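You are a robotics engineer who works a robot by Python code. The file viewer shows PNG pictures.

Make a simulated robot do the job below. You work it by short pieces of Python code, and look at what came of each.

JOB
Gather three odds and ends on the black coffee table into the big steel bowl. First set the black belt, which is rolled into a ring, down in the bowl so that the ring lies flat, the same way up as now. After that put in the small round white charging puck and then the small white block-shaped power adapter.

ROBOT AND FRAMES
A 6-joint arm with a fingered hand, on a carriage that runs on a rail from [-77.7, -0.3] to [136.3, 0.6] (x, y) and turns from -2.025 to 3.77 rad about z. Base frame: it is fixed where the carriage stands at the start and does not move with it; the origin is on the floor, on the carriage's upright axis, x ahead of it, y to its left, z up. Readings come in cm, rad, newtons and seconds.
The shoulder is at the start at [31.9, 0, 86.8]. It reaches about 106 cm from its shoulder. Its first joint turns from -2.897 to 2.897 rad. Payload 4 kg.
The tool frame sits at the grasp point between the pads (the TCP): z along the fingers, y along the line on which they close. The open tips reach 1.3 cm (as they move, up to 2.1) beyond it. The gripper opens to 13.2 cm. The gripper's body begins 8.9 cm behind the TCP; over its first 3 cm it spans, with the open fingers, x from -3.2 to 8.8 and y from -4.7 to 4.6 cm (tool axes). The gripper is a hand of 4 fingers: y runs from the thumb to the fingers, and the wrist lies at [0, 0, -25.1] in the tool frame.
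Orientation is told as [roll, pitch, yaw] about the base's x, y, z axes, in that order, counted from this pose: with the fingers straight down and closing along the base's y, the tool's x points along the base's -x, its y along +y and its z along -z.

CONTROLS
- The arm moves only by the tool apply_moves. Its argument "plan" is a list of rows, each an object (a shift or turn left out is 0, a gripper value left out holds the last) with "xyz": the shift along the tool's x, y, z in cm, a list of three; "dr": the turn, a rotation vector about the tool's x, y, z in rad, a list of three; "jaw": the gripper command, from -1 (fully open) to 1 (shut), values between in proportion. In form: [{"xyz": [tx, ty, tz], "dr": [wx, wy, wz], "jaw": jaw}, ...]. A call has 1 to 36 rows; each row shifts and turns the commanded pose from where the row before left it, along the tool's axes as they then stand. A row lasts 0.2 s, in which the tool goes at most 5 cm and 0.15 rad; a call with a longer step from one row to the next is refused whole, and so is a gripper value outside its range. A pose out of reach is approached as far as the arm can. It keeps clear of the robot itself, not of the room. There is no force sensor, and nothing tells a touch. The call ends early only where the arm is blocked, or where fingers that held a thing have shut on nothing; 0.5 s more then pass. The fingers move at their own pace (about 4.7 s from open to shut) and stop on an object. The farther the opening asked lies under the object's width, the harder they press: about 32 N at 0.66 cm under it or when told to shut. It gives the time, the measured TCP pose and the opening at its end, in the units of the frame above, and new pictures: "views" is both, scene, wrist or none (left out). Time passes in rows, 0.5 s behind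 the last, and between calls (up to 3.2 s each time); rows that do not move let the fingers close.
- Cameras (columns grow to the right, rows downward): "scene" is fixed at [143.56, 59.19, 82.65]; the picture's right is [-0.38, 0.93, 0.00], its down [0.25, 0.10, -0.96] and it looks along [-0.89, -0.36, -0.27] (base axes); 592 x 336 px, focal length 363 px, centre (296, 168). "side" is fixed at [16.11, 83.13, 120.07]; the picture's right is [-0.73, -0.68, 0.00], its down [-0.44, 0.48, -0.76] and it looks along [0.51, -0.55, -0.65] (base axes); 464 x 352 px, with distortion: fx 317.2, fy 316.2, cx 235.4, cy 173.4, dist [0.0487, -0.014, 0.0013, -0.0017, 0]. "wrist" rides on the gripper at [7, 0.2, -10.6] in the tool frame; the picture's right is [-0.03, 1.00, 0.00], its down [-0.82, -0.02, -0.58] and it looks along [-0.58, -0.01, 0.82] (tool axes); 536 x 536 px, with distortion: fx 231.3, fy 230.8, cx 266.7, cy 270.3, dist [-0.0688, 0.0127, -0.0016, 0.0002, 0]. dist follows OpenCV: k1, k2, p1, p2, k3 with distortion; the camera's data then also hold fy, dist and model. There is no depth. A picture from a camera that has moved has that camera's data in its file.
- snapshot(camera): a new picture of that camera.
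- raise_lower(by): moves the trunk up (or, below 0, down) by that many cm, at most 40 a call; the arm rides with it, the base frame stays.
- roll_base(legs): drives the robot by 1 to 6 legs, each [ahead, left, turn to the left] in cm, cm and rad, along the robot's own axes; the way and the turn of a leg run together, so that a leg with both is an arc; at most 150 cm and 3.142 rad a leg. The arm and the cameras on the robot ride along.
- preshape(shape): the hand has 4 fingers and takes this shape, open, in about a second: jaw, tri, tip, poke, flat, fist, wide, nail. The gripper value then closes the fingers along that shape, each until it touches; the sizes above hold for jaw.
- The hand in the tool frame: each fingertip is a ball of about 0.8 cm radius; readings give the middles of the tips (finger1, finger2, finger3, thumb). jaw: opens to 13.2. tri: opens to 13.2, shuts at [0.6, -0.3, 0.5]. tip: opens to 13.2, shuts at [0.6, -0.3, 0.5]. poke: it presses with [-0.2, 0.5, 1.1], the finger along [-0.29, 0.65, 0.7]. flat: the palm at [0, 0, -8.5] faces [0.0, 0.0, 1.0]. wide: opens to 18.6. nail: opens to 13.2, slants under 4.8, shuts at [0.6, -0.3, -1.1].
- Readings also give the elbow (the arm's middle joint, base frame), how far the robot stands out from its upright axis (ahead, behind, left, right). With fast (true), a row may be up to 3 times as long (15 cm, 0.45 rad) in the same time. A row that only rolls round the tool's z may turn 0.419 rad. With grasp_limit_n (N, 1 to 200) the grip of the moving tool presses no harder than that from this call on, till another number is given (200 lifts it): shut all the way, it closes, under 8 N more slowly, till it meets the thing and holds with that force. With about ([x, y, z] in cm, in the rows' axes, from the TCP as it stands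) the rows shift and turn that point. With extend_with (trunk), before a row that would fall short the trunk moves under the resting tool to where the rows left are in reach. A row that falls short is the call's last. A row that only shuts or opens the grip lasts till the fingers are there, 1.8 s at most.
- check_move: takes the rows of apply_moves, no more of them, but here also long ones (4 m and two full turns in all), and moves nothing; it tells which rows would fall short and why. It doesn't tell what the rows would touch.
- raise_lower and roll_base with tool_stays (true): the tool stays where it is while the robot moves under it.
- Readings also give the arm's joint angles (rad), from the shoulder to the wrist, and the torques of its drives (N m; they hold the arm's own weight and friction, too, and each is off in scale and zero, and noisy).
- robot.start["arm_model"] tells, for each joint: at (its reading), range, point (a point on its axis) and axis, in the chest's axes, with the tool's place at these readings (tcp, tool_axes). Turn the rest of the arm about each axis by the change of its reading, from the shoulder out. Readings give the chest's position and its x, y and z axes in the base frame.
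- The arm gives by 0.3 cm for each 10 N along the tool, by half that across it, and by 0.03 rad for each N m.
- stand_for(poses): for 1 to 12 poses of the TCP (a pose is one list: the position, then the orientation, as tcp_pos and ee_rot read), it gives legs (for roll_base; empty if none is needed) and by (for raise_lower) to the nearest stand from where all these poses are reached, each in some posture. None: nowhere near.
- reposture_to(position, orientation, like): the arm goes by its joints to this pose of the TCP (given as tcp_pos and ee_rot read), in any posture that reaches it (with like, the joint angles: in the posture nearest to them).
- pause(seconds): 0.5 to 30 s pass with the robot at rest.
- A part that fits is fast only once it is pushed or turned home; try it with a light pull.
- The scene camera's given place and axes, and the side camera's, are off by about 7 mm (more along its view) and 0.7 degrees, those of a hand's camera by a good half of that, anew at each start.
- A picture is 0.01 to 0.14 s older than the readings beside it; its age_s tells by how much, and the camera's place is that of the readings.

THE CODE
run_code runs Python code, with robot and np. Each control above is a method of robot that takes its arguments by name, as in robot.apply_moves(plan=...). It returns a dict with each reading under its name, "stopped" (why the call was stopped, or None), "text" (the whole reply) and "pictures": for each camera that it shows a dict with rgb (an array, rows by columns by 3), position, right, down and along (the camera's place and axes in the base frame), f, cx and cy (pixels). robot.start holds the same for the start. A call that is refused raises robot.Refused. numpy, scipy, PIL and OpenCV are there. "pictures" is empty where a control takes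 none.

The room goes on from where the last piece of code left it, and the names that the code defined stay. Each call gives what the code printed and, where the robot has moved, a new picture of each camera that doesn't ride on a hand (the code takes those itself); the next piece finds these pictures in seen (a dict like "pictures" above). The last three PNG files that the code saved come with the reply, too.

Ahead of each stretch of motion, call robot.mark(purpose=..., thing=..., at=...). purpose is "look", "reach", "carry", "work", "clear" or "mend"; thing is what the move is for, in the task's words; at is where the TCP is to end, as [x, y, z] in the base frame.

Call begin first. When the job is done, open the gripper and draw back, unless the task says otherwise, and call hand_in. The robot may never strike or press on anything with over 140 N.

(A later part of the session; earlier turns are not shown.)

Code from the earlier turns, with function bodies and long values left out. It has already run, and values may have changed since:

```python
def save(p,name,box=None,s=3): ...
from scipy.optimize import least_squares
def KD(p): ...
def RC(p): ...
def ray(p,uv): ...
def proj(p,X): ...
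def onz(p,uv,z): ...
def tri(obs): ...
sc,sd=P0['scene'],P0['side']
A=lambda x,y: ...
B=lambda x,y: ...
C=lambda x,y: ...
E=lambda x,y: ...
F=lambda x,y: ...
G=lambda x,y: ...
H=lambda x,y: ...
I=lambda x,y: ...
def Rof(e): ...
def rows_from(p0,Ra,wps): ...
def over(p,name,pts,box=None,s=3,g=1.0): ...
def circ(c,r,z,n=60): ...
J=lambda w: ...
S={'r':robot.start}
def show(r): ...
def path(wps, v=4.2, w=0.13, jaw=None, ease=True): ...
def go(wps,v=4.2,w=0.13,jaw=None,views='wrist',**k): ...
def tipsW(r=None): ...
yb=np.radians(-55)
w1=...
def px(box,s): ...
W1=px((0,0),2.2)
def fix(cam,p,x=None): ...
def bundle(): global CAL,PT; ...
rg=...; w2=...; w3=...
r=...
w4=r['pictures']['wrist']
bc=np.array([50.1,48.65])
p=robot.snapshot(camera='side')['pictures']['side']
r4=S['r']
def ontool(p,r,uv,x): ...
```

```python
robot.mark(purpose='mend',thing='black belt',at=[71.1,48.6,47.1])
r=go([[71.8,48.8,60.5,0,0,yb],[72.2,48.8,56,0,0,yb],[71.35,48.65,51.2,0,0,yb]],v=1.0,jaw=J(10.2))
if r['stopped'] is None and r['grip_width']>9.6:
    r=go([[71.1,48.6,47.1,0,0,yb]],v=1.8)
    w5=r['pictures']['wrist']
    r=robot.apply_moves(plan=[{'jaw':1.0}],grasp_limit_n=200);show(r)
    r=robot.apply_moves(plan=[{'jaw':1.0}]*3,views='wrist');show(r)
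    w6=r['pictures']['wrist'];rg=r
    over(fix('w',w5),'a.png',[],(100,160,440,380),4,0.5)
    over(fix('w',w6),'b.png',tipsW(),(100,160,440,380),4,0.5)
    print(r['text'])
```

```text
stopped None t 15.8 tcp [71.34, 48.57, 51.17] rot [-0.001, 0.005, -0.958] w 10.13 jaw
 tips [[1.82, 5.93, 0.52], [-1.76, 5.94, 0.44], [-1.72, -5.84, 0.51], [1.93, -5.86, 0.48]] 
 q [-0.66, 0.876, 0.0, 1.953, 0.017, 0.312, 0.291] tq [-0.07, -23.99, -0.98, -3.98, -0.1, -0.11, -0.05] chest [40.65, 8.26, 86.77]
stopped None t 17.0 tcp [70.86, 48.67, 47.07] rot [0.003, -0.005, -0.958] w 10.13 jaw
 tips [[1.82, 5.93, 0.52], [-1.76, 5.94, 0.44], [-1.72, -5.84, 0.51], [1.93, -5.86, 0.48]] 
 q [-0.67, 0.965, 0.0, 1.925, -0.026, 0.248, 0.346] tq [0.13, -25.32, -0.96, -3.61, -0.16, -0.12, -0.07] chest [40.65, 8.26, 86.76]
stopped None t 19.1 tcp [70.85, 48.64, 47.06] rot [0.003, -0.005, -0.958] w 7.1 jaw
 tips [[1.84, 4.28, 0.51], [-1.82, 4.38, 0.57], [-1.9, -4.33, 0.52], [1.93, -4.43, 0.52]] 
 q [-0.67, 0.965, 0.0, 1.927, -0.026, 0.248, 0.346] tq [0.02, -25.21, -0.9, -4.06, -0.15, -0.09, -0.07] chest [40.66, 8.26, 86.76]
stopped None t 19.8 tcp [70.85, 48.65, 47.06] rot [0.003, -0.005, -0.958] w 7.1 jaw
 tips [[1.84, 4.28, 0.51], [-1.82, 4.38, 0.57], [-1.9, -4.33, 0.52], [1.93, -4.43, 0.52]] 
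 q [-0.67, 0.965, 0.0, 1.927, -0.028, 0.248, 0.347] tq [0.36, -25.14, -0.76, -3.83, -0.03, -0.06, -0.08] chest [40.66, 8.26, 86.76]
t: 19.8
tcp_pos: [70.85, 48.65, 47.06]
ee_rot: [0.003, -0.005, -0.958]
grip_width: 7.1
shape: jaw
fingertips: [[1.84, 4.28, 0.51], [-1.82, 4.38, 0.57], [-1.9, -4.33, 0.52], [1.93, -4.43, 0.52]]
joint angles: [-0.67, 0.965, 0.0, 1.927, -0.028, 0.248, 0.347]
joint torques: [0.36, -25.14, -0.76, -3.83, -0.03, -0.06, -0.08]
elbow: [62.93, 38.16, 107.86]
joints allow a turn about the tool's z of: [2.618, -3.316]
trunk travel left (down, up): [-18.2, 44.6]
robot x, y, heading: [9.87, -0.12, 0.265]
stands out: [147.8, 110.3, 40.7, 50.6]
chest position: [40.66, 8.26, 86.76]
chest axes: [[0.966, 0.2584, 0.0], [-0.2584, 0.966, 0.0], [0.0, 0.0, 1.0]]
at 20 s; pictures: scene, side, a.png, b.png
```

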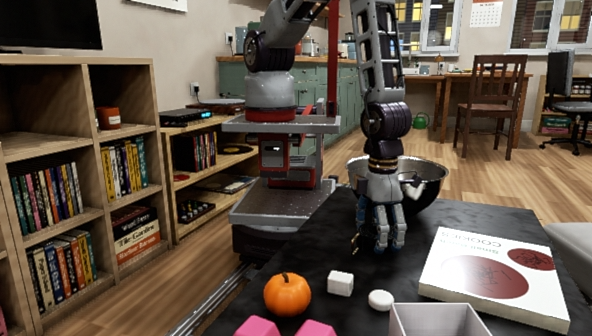

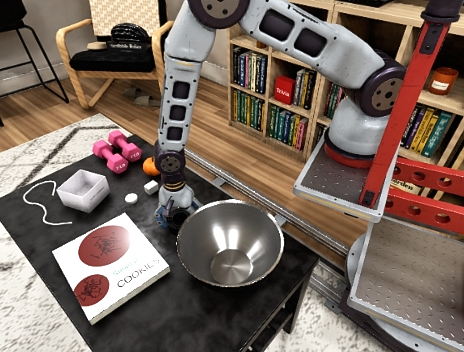

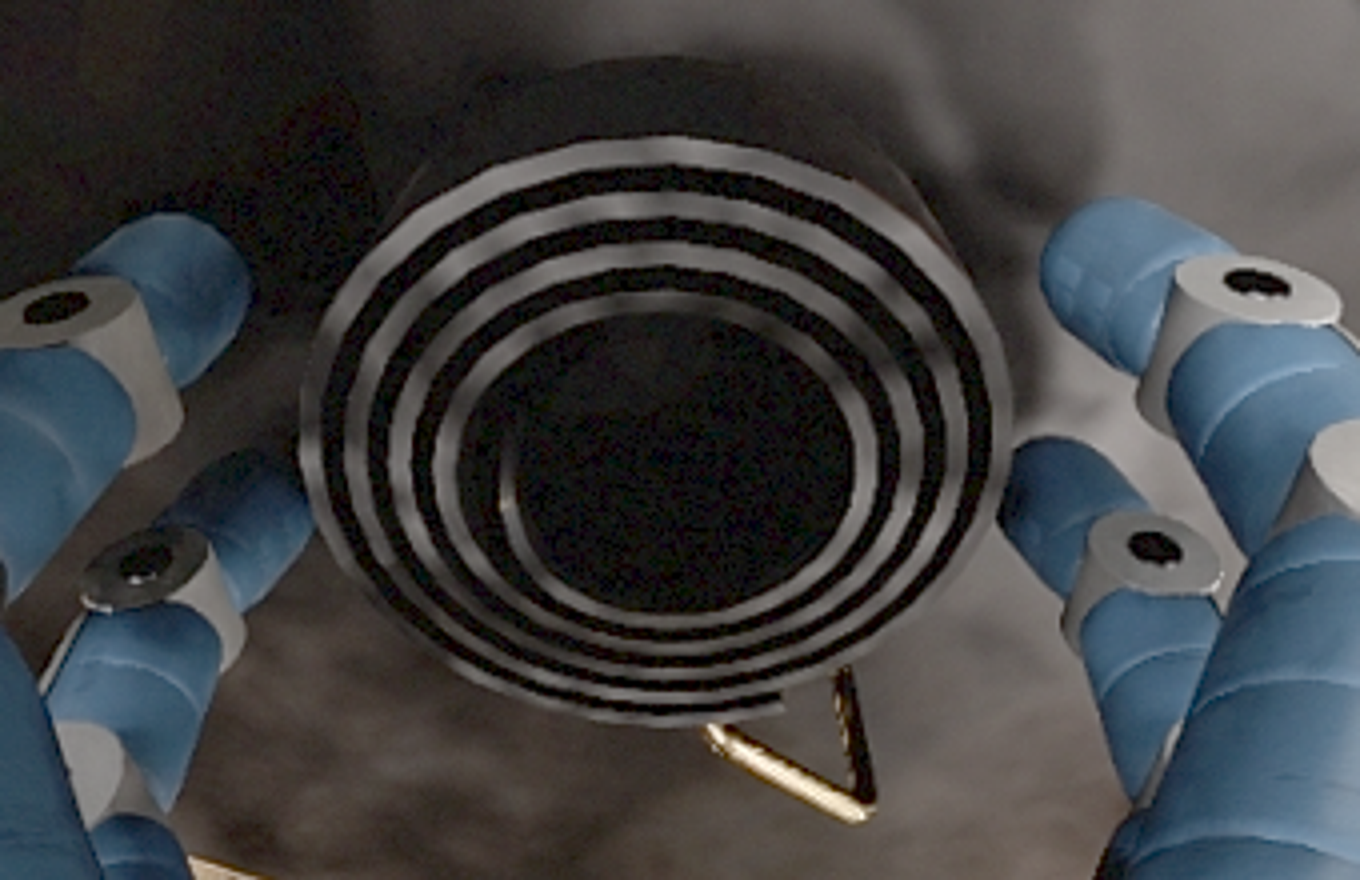

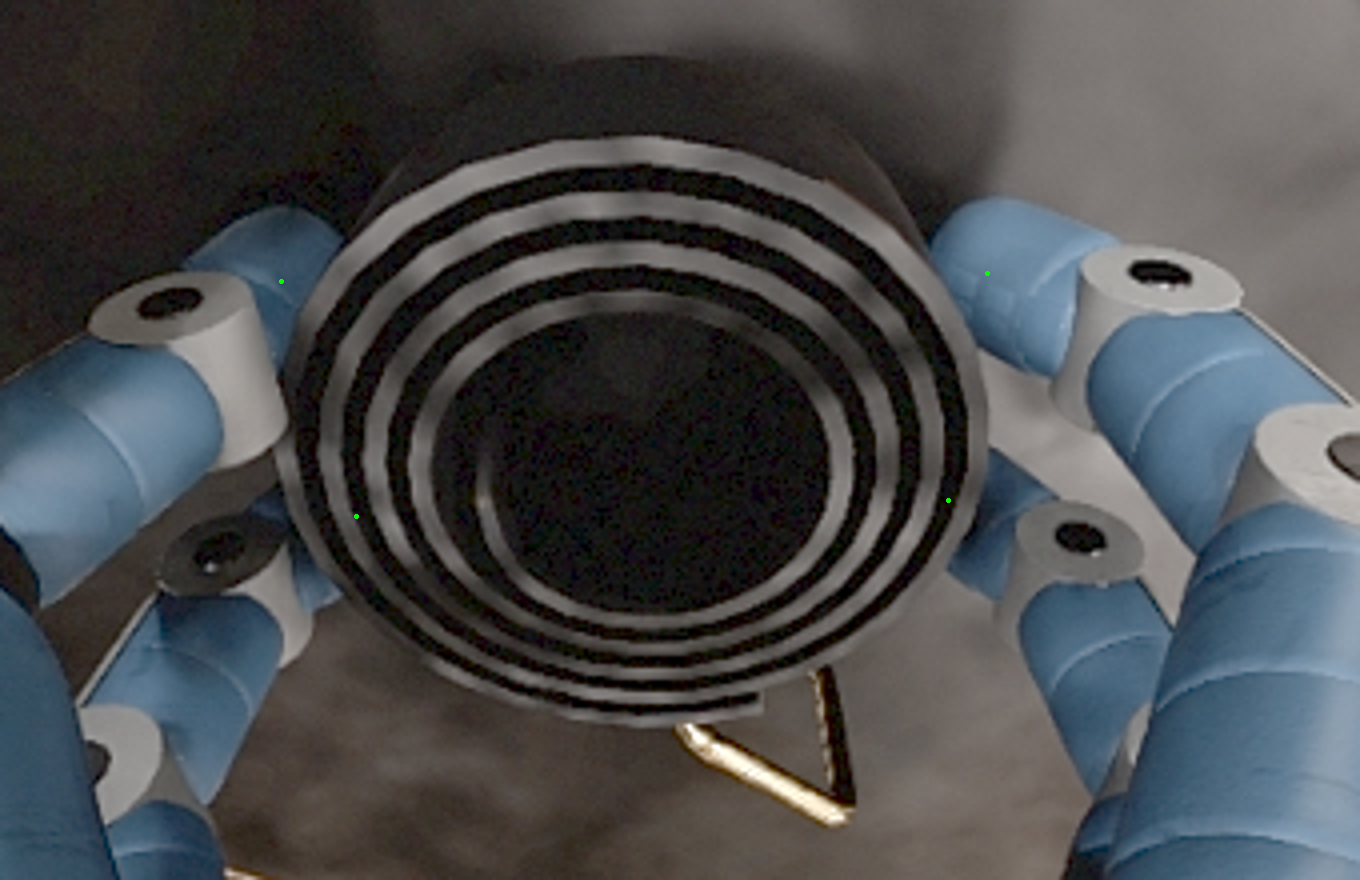

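```python
robot.mark(purpose='carry',thing='black belt',at=[48.95,49.4,47.7])
r=go([[71.1,48.65,51.0,0,0,yb]],v=0.8,jaw=1.0)
w7=r['pictures']['wrist']
over(fix('w',w7),'a.png',tipsW(),(100,160,440,380),4,0.5)
p=robot.snapshot(camera='scene')['pictures']['scene'];over(fix('sc',p),'b.png',tipsW(),(330,140,460,270),7,0.5)
```

```text
stopped None t 21.5 tcp [71.29, 48.48, 51.0] rot [-0.005, -0.003, -0.967] w 7.1 jaw
 tips [[1.84, 4.28, 0.51], [-1.82, 4.38, 0.57], [-1.9, -4.33, 0.52], [1.93, -4.43, 0.52]] 
 q [-0.663, 0.88, 0.0, 1.948, -0.005, 0.319, 0.326] tq [0.59, -24.26, -0.85, -4.64, -0.01, 0.04, -0.14] chest [40.66, 8.26, 86.76]
at 22 s; pictures: scene, side, a.png, b.png
```

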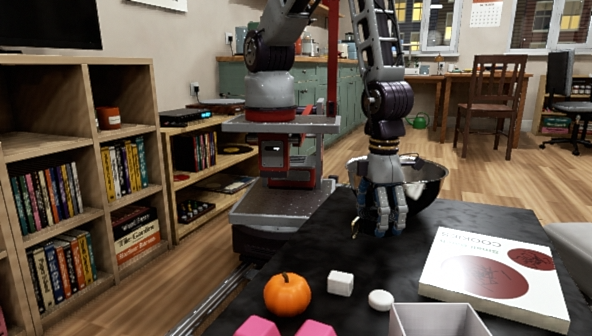

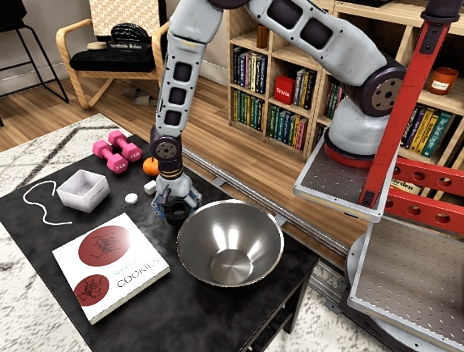

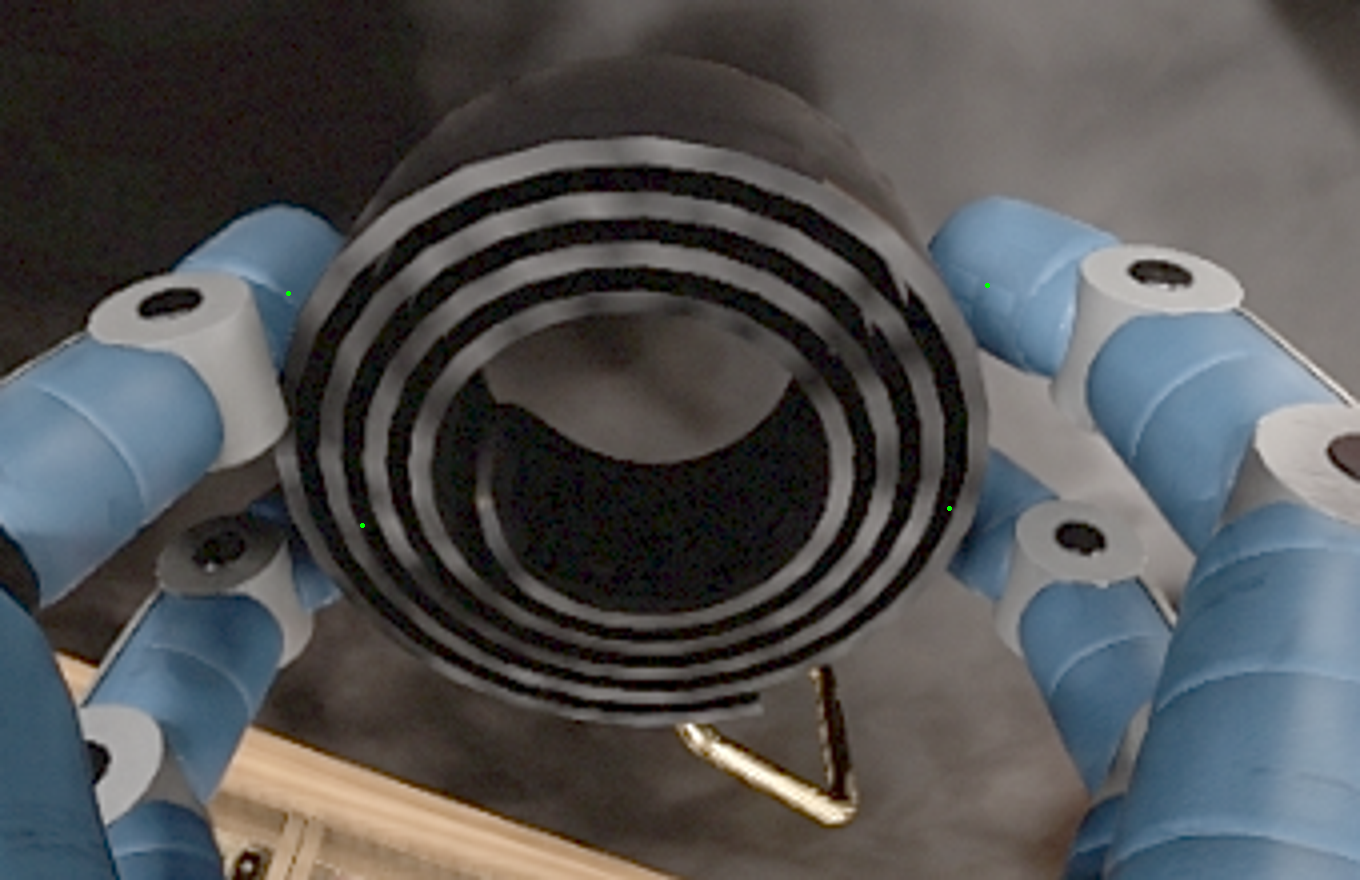

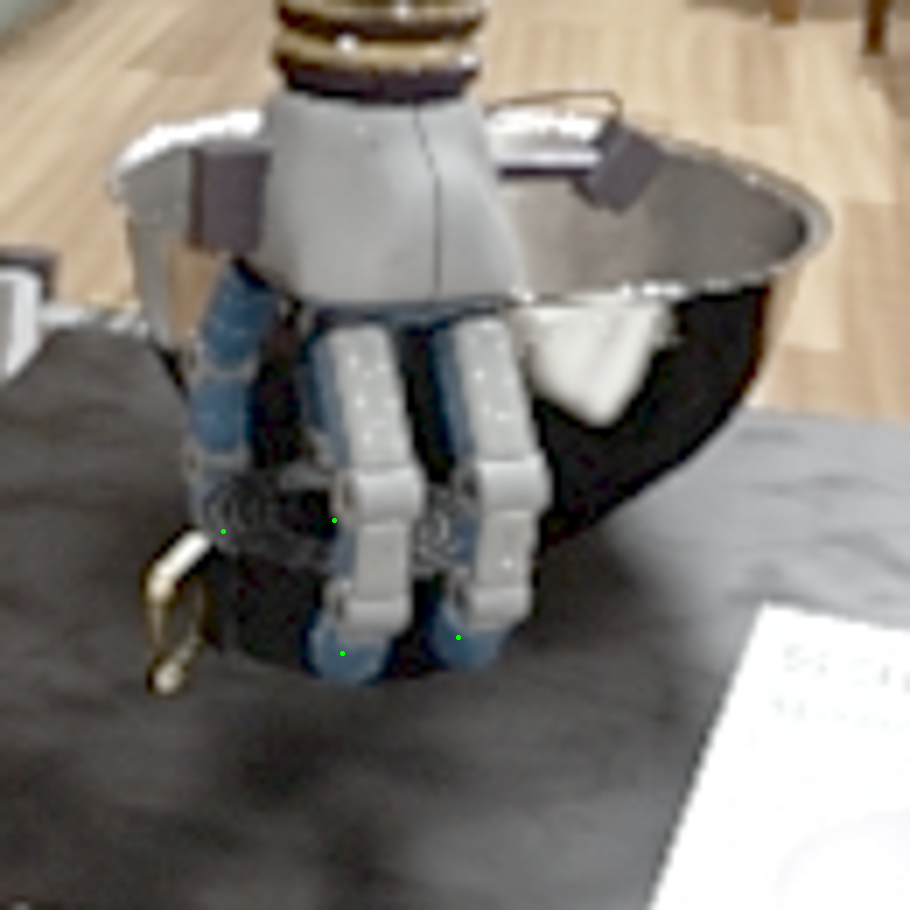

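```python
r=go([[71.6,48.7,60,0,0,yb],[66,48.9,64,0,0,yb],[55,49.3,64,0,0,yb],[49.8,49.45,61,0,0,yb],[48.9,49.45,53,0,0,yb]],v=2.4,jaw=1.0)
w8=r['pictures']['wrist'];r8=r
over(fix('w',w8),'a.png',np.r_[circ(bc,5.5,45.1,40),circ(bc,13.1,57.3)],None,2,0.8)
p=robot.snapshot(camera='side')['pictures']['side'];over(fix('sd',p),'b.png',np.r_[circ(bc,5.5,45.1,40),circ(bc,13.1,57.3),tipsW()],(165,170,305,300),7,0.7)
print(tri([(fix('w',w4),C(240,158)),(fix('w',w1),W1(110,85)),(fix('sd',sd),B(806,785))]),onz(fix('w',w4),C(240,158),45.1))
g=px((100,160),4)
print('buckle rel',onz(fix('w',w6),g(845,815),48.35)-rg['tcp_pos'])
```

```text
stopped None t 26.0 tcp [48.85, 49.38, 53.11] rot [0.002, 0.006, -0.958] w 7.09 jaw
 tips [[1.84, 4.28, 0.51], [-1.82, 4.38, 0.57], [-1.9, -4.33, 0.52], [1.93, -4.43, 0.52]] 
 q [-1.114, 0.763, 0.0, 2.225, 0.021, 0.148, 0.74] tq [0.52, -21.86, -1.03, -2.9, -0.02, -0.04, -0.11] chest [40.66, 8.26, 86.76]
(array([50.05, 48.61, 44.63]), [0.1, 0.09, 0.04]) [50.38 48.68 45.1 ]
buckle rel [ 6.54 -3.96  1.29]
at 26 s; pictures: scene, side, a.png, b.png
```

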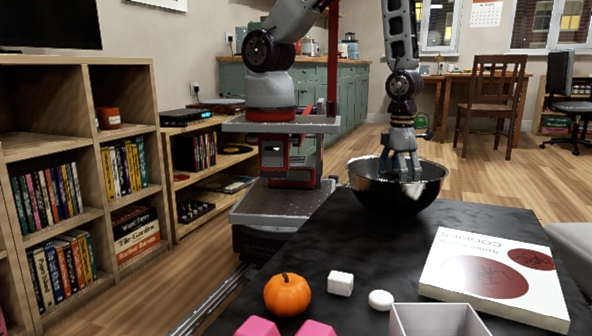

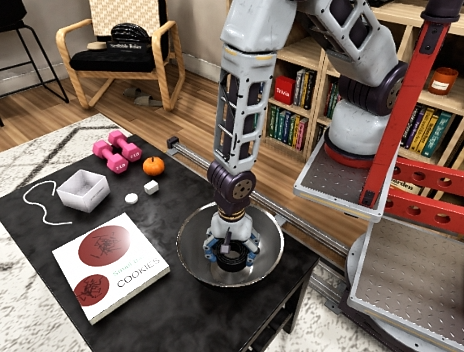

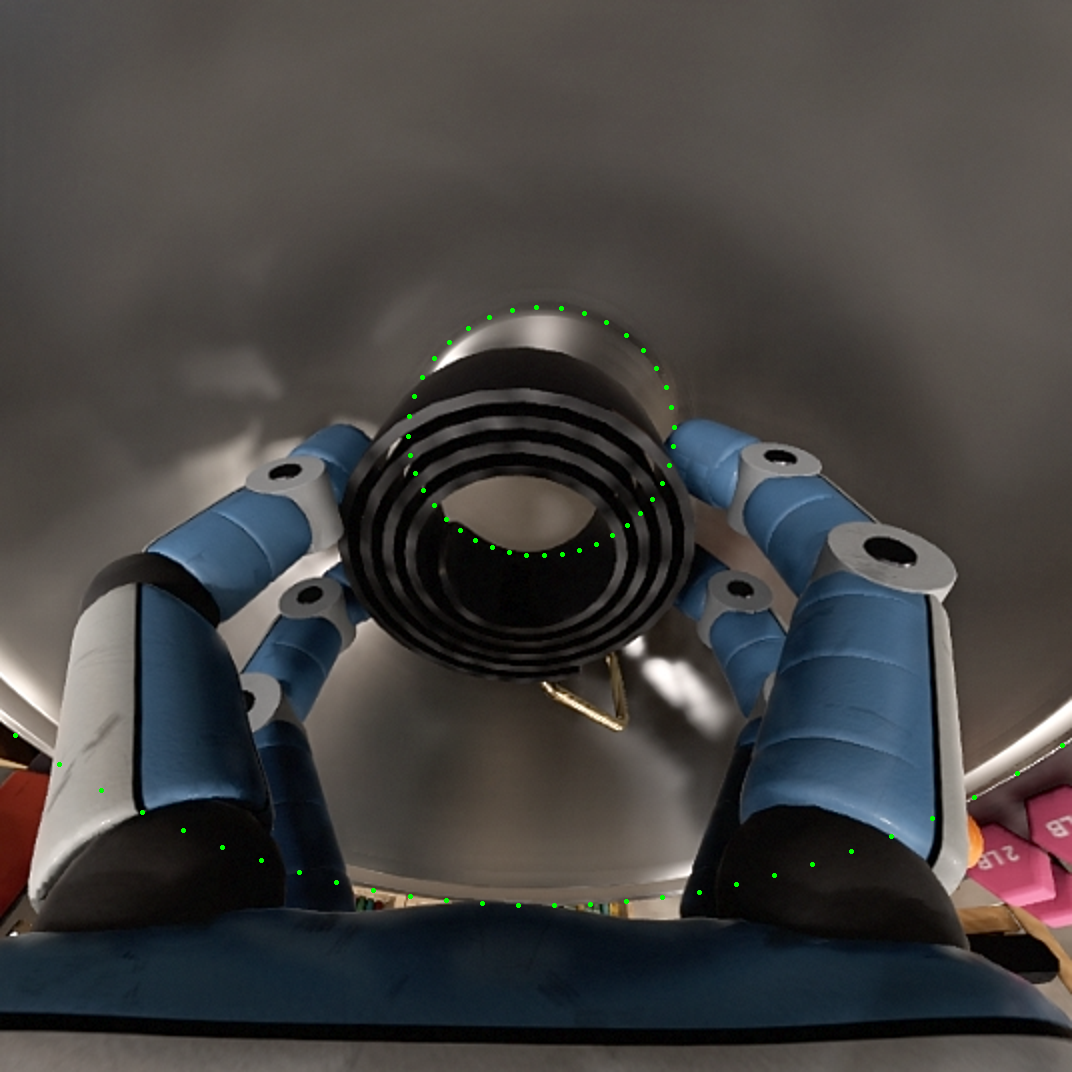

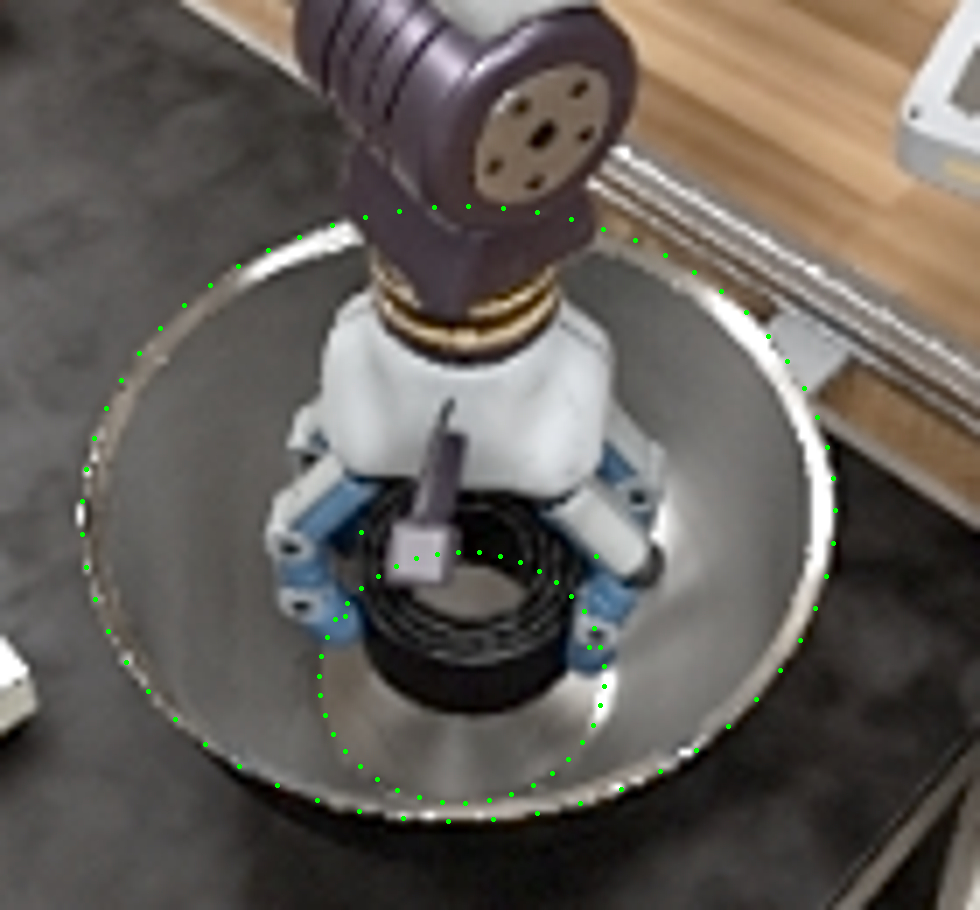

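```python
r=go([[48.8,49.42,47.6,0,0,yb]],v=1.2,jaw=1.0)
w9=r['pictures']['wrist']
over(fix('w',w9),'a.png',np.r_[circ(bc,5.5,45.1,40),circ(bc,13.1,57.3)],None,2,0.7)
p=robot.snapshot(camera='side')['pictures']['side'];over(fix('sd',p),'b.png',np.r_[circ(bc,5.5,45.1,40),circ(bc,13.1,57.3),tipsW()],(165,170,305,300),7,0.7)
a=ontool(w6,rg,g(640,136),4.15);b=ontool(w6,rg,g(640,55),4.15);print(a,b)
```

```text
stopped None t 27.9 tcp [48.76, 49.58, 47.84] rot [-0.002, -0.002, -0.958] w 7.05 jaw
 tips [[1.84, 4.28, 0.51], [-1.82, 4.38, 0.57], [-1.9, -4.33, 0.52], [1.93, -4.43, 0.52]] 
 q [-1.117, 0.894, 0.0, 2.18, -0.009, 0.072, 0.775] tq [0.38, -19.22, -0.86, -2.07, 0.0, -0.36, -0.12] chest [40.65, 8.25, 86.78]
[ 4.15  0.16 -1.28] [4.15 0.08 1.92]
at 28 s; pictures: scene, side, a.png, b.png
```

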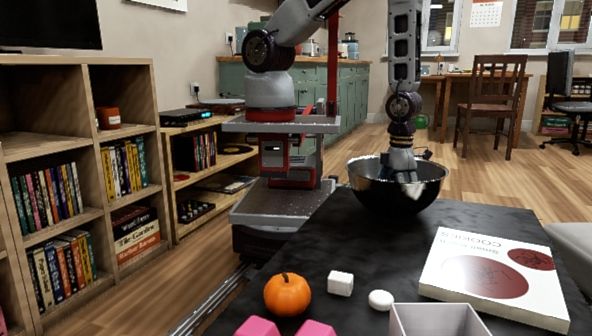

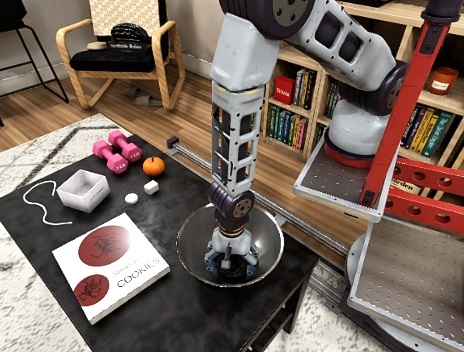

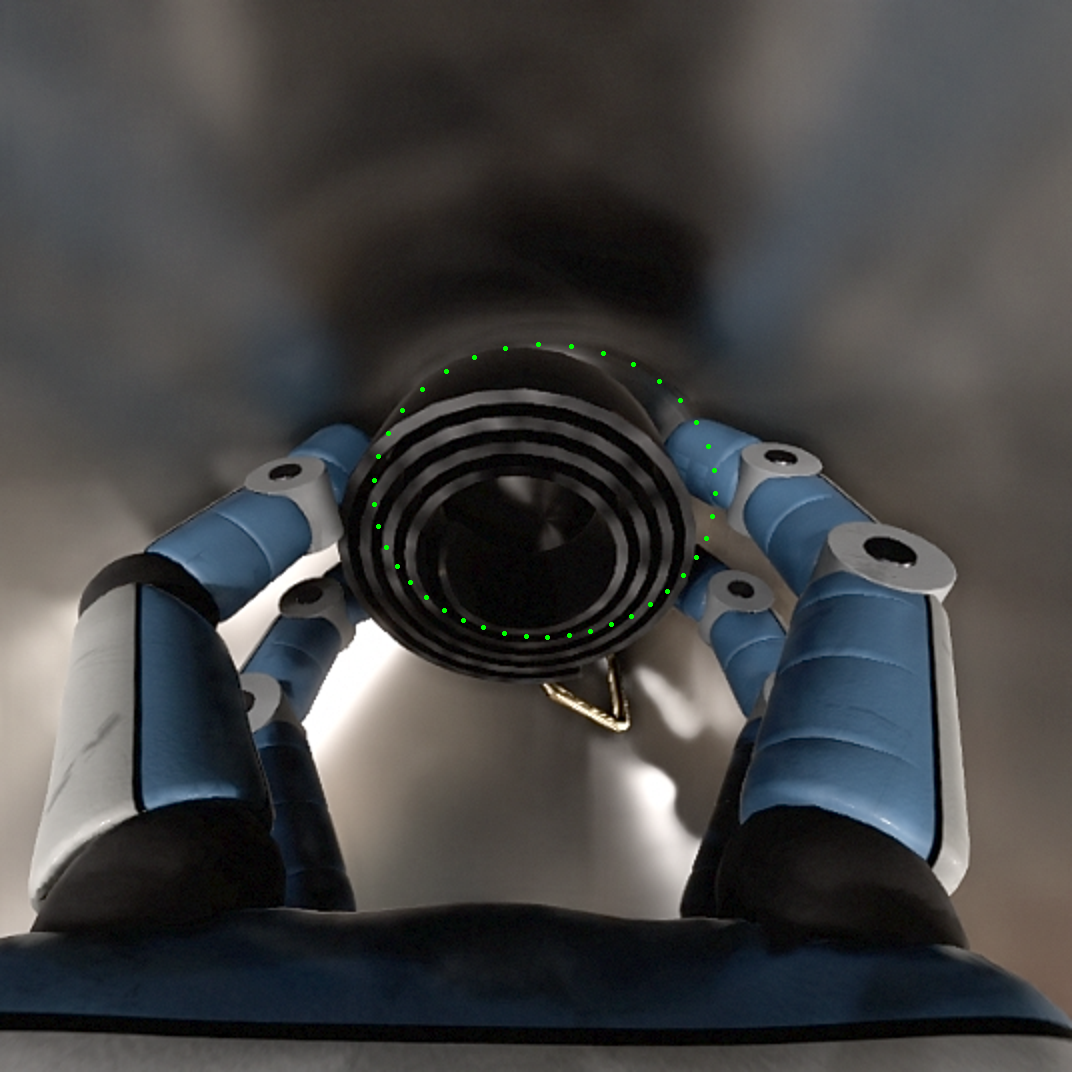

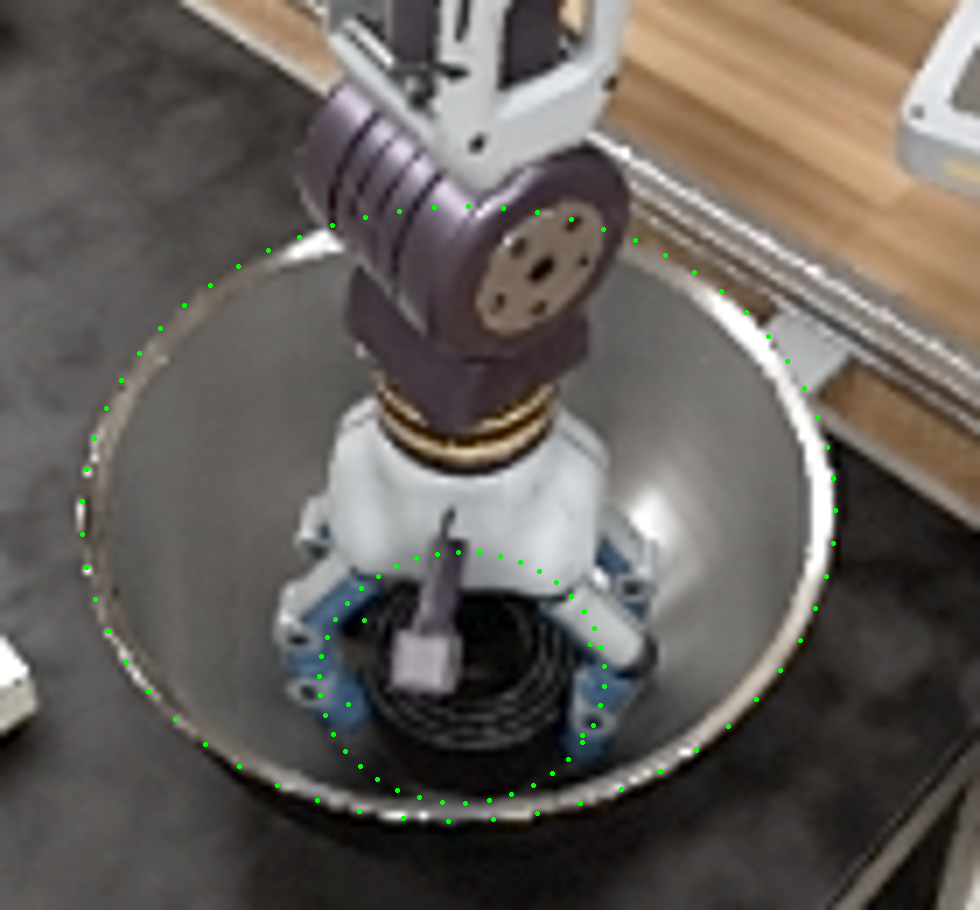

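```python
robot.mark(purpose='clear',thing='black belt',at=[53,49.5,63])
r=robot.apply_moves(plan=[{'jaw':J(8.4)}],views='wrist');show(r)
w10=r['pictures']['wrist']
if r['grip_width']>8.0:
    r=go([[48.85,49.5,52,0,0,yb],[49.5,49.4,58.5,0,0,yb],[53,49.5,63,0,0,yb-0.08]],v=2.6,jaw=J(8.8))
    w11=r['pictures']['wrist'];r11=r
    over(fix('w',w11),'b.png',np.r_[circ(bc,5.5,45.1,40),circ(bc,13.1,57.3)],None,2,0.7)
over(fix('w',w10),'a.png',[],None,2,0.7)
p=robot.snapshot(camera='side')['pictures']['side'];over(fix('sd',p),'c.png',np.r_[circ(bc,5.5,45.1,40),circ(bc,13.1,57.3)],(165,170,305,300),7,0.7)
```

```text
stopped None t 29.4 tcp [48.84, 49.56, 47.76] rot [-0.004, -0.001, -0.956] w 8.43 jaw
 tips [[1.79, 5.15, 0.46], [-1.79, 5.05, 0.45], [-1.78, -5.02, 0.49], [1.77, -5.0, 0.56]] 
 q [-1.115, 0.899, 0.0, 2.173, 0.045, 0.073, 0.719] tq [-0.95, -18.99, -1.07, -1.36, 0.01, 0.25, -0.08] chest [40.65, 8.25, 86.77]
stopped None t 31.6 tcp [52.94, 49.35, 62.82] rot [0.006, 0.0, -1.04] w 8.85 jaw
 tips [[1.74, 5.17, 0.45], [-1.86, 5.15, 0.49], [-1.82, -5.16, 0.47], [1.98, -5.21, 0.48]] 
 q [-1.025, 0.532, 0.0, 2.225, -0.007, 0.38, 0.763] tq [0.44, -18.85, -0.89, -4.69, -0.07, -0.11, -0.09] chest [40.66, 8.26, 86.76]
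at 32 s; pictures: scene, side, b.png, a.png, c.png
```

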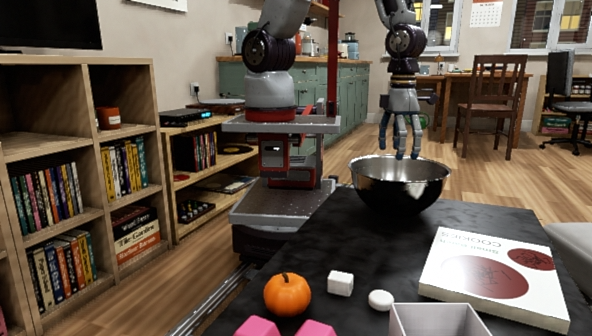

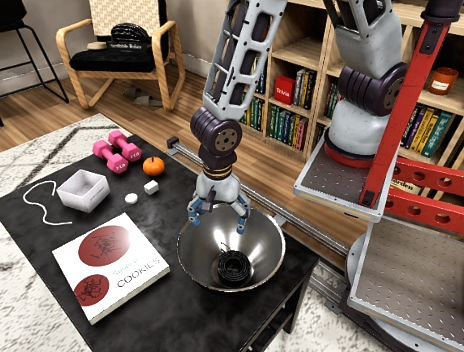

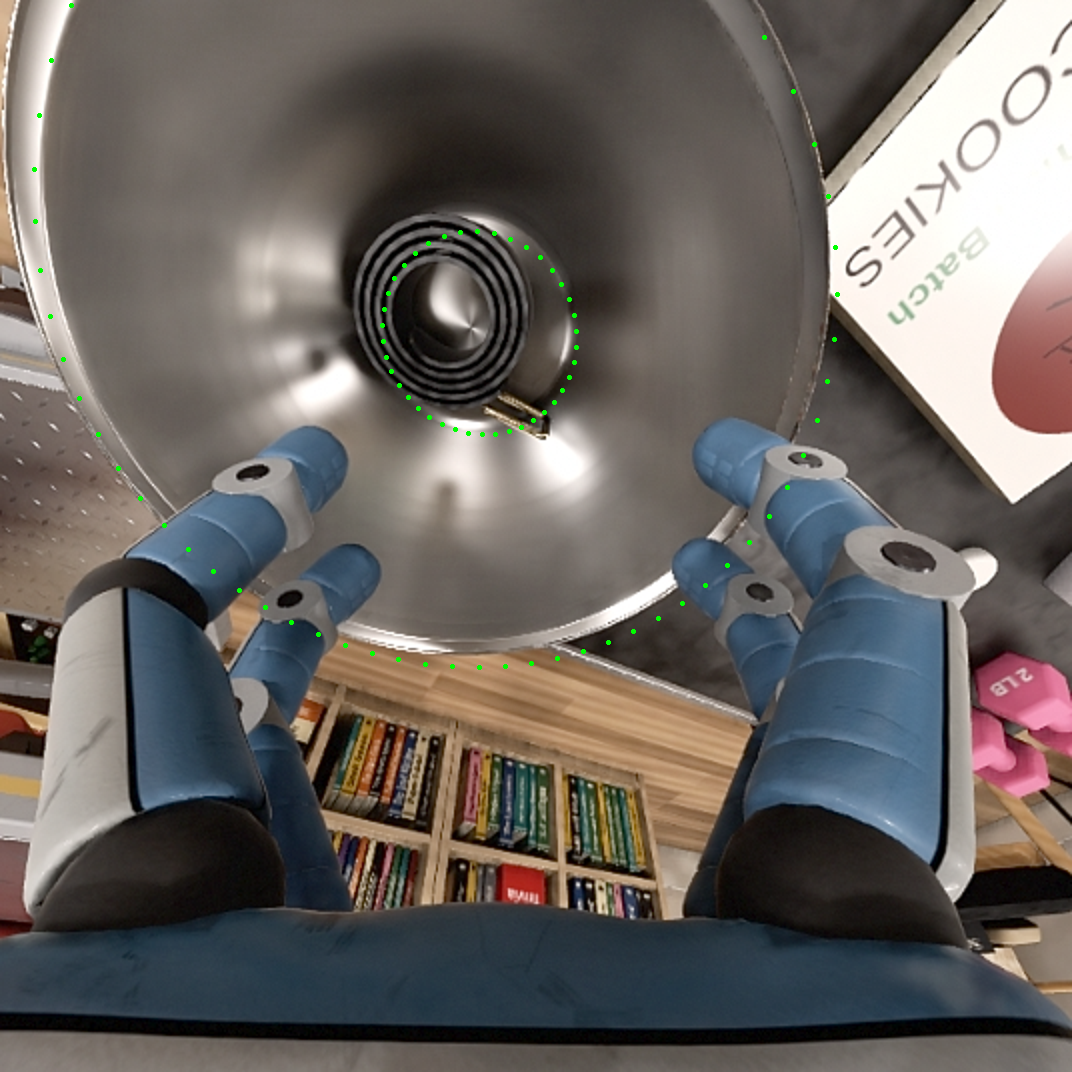

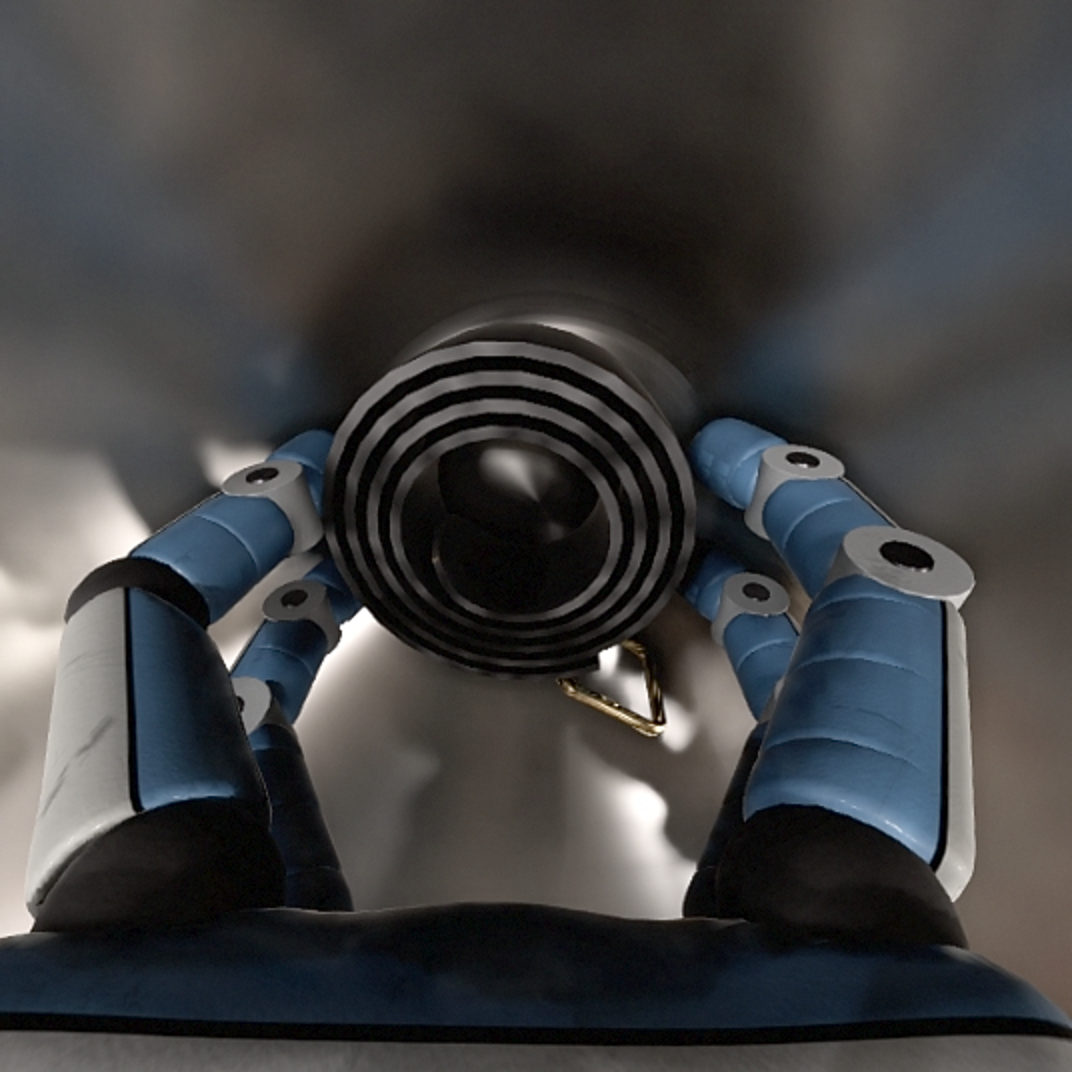

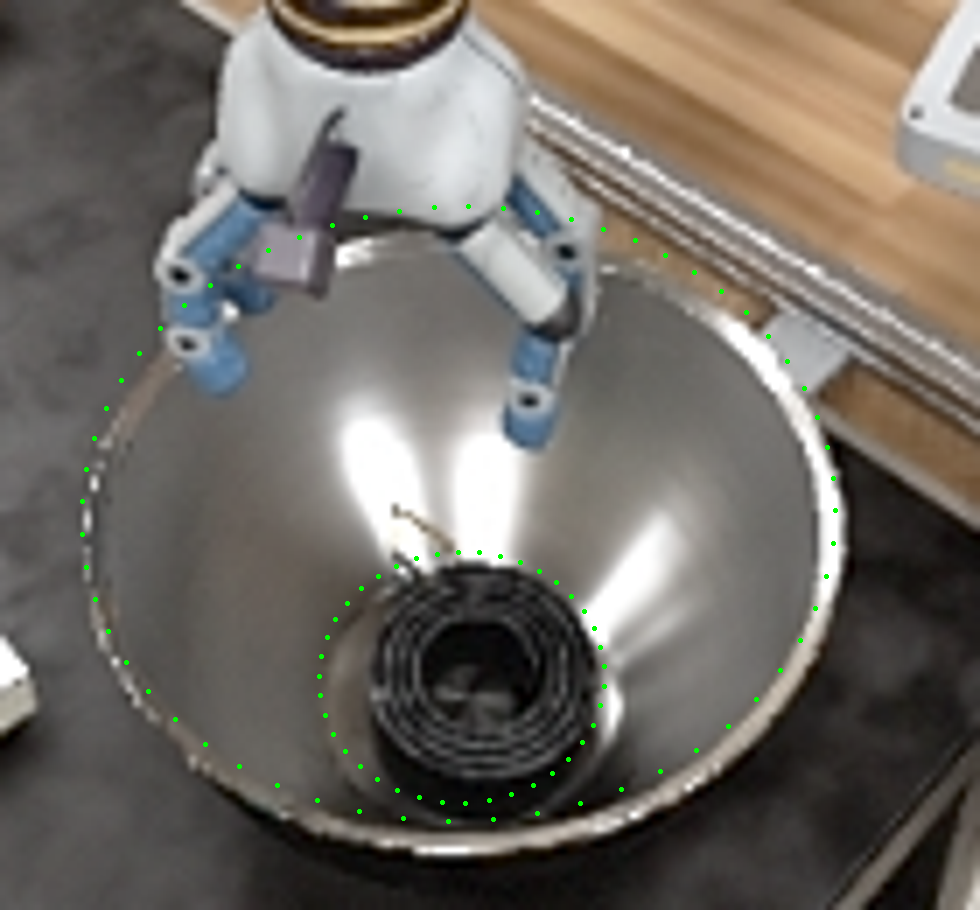

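```python
def snap(c): return robot.snapshot(camera=c)['pictures'][c]
w12,sd12,sc12=snap('wrist'),snap('side'),snap('scene')
over(w12,'a.png',[],(165,90,305,230),8,0.6)
over(sd12,'b.png',[],(205,235,265,295),16,0.6)
over(fix('sc',sc12),'c.png',np.r_[circ(bc,13.1,57.3)],(335,145,460,225),9,0.6)
```

```text
at 32 s; pictures: a.png, b.png, c.png
```

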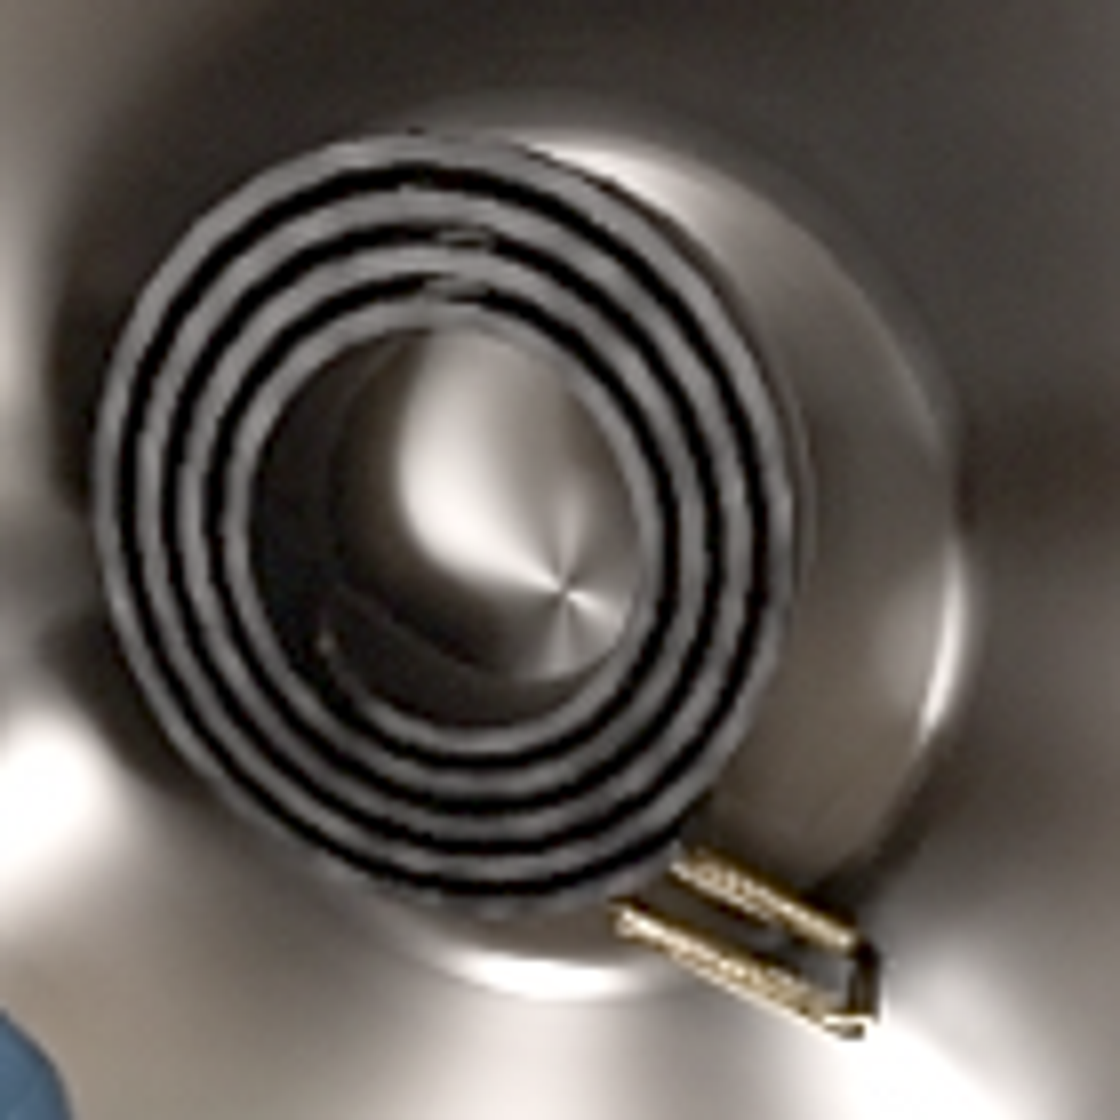

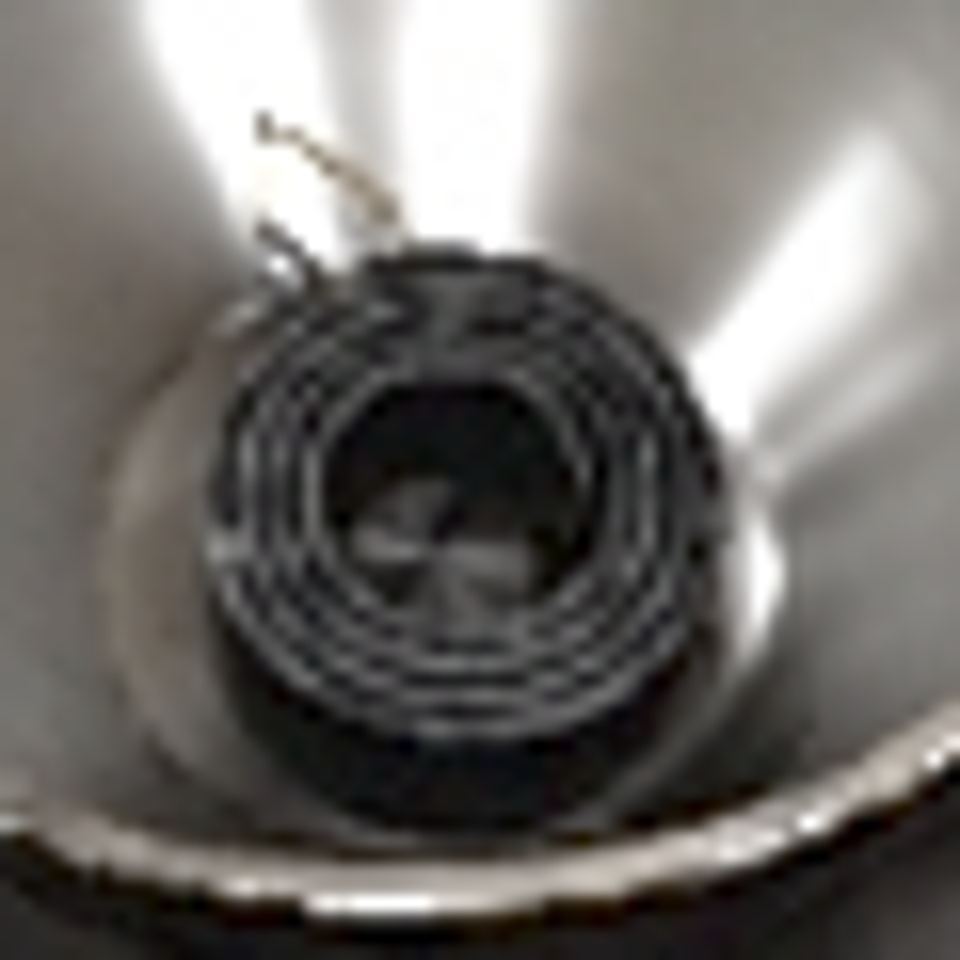

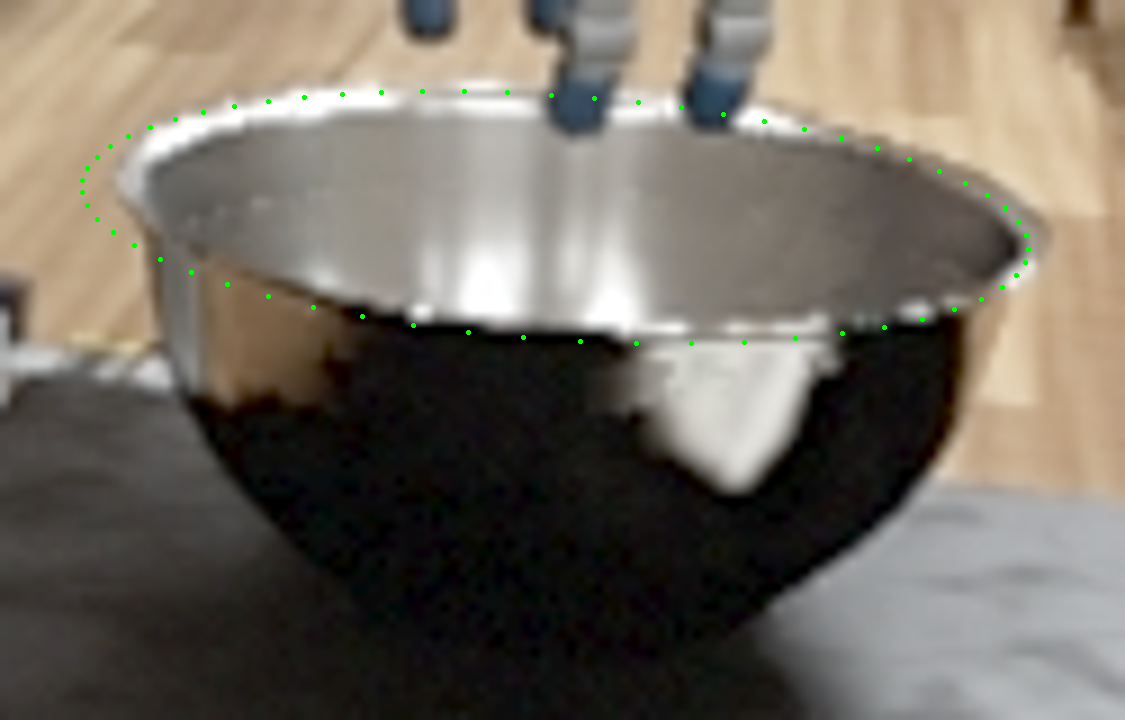

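```python
ga=px((165,90),8);gb=px((205,235),16)
wf,sf=fix('w',w12),fix('sd',sd12)
oa=[ga(*q) for q in [(93,500),(125,340),(220,205),(410,130),(580,175),(720,310),(795,520),(770,690),(690,825),(500,917),(330,860),(190,730),(110,600)]]
ob=[gb(*q) for q in [(205,500),(240,385),(340,285),(450,243),(580,275),(680,360),(725,490),(700,610),(610,705),(470,742),(330,710),(235,610)]]
def ringfit(sets,x0):
    def f(x):
        n=np.array([x[3],x[4],1]);n/=np.linalg.norm(n);r=[]
        for p,l in sets:
            for u in l:
                o,d=ray(p,u);X=o+d*((x[:3]-o)@n)/(d@n);r.append(np.linalg.norm(X-x[:3])-x[5])
        return r
    s=least_squares(f,x0);print('ring',s.x,'tilt',np.degrees(np.arctan(np.hypot(*s.x[3:5]))),'rms',np.std(s.fun));return s.x
ring=ringfit([(wf,oa),(sf,ob)],[48,49,49,0,0,4.2])
print('bowl c',tri([(wf,ga(568,595)),(sf,gb(443,550))]),onz(wf,ga(568,595),45.1))
bt=tri([(wf,ga(862,1025)),(sf,gb(265,125))]);bl=tri([(wf,ga(865,950)),(sf,gb(265,233))]);print(bt,bl)
print(tri([(wf,ga(622,915)),(sf,gb(393,217))]))
o=np.array([onz(fix('w',w11),C(*q),57.3) for q in [(18,10),(3,120),(10,230),(45,350),(110,470),(350,640),(450,654),(550,645),(650,602),(800,430),(828,300),(822,160),(765,20)]])
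s=least_squares(lambda x:np.hypot(*(o[:,:2]-x[:2]).T)-x[2],[50,48,13]);print('rim',s.x,s.fun)
```

```text
ring [47.89 49.79 48.87 -0.11  0.06  4.22] tilt 7.06746678907176 rms 0.08269843846607955
bowl c (array([49.3 , 48.97, 44.57]), [0.1, 0.1]) [49.36 49.18 45.1 ]
(array([55.3, 46.9, 48.8]), [0.0, 0.0]) (array([55.51, 46.8 , 45.42]), [0.01, 0.01])
(array([51.67, 47.34, 50.17]), [0.13, 0.13])
rim [49.26 49.15 13.01] [-0.13 -0.07 -0.    0.01  0.16  0.13 -0.1  -0.05 -0.15  0.11  0.02  0.11
 -0.03]
at 32 s; pictures: none, as the robot has not moved
```

```python
bc=np.array([49.3,49.15])
for q in [(1010,400),(917,522)]: print('box foot',onz(fix('w',w4),C(*q),45))
print('box top',tri([(fix('sc',sc),A(690,692)),(fix('sd',sd),B(178,327)),(fix('w',w4),C(982,577))]))
print('puck',tri([(fix('sc',sc),A(645,680)),(fix('sd',sd),B(307,443)),(fix('w',w4),C(827,492))]))
robot.mark(purpose='reach',thing='small round white charging puck',at=[91,52.7,46.5])
r=robot.preshape(shape='tip');show(r)
over(fix('w',snap('wrist')),'a.png',tipsW(),None,1.6,0.7)
over(fix('sc',snap('scene')),'b.png',tipsW(),(350,70,460,180),8,0.7)
over(fix('sd',snap('side')),'c.png',tipsW(),(170,150,280,260),8,0.7)
```

```text
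box foot [96.31 64.63 45.  ]
box foot [100.17  55.35  45.  ]
box top (array([99.75, 55.25, 52.09]), [0.14, 0.23, 0.1])
puck (array([90.92, 52.8 , 45.83]), [0.06, 0.05, 0.09])
stopped None t 32.5 tcp [52.92, 49.36, 62.8] rot [0.007, 0.0, -1.04] w 12.89 tip
 tips [[1.81, 7.53, 0.47], [-1.77, 7.42, 0.51], [-1.82, -7.49, 0.45], [1.81, -7.29, 0.55]] 
 q [-1.026, 0.532, 0.0, 2.225, -0.009, 0.379, 0.764] tq [0.36, -18.55, -0.92, -4.94, -0.06, -0.03, -0.08] chest [40.65, 8.26, 86.76]
at 32 s; pictures: scene, side, a.png, b.png, c.png
```

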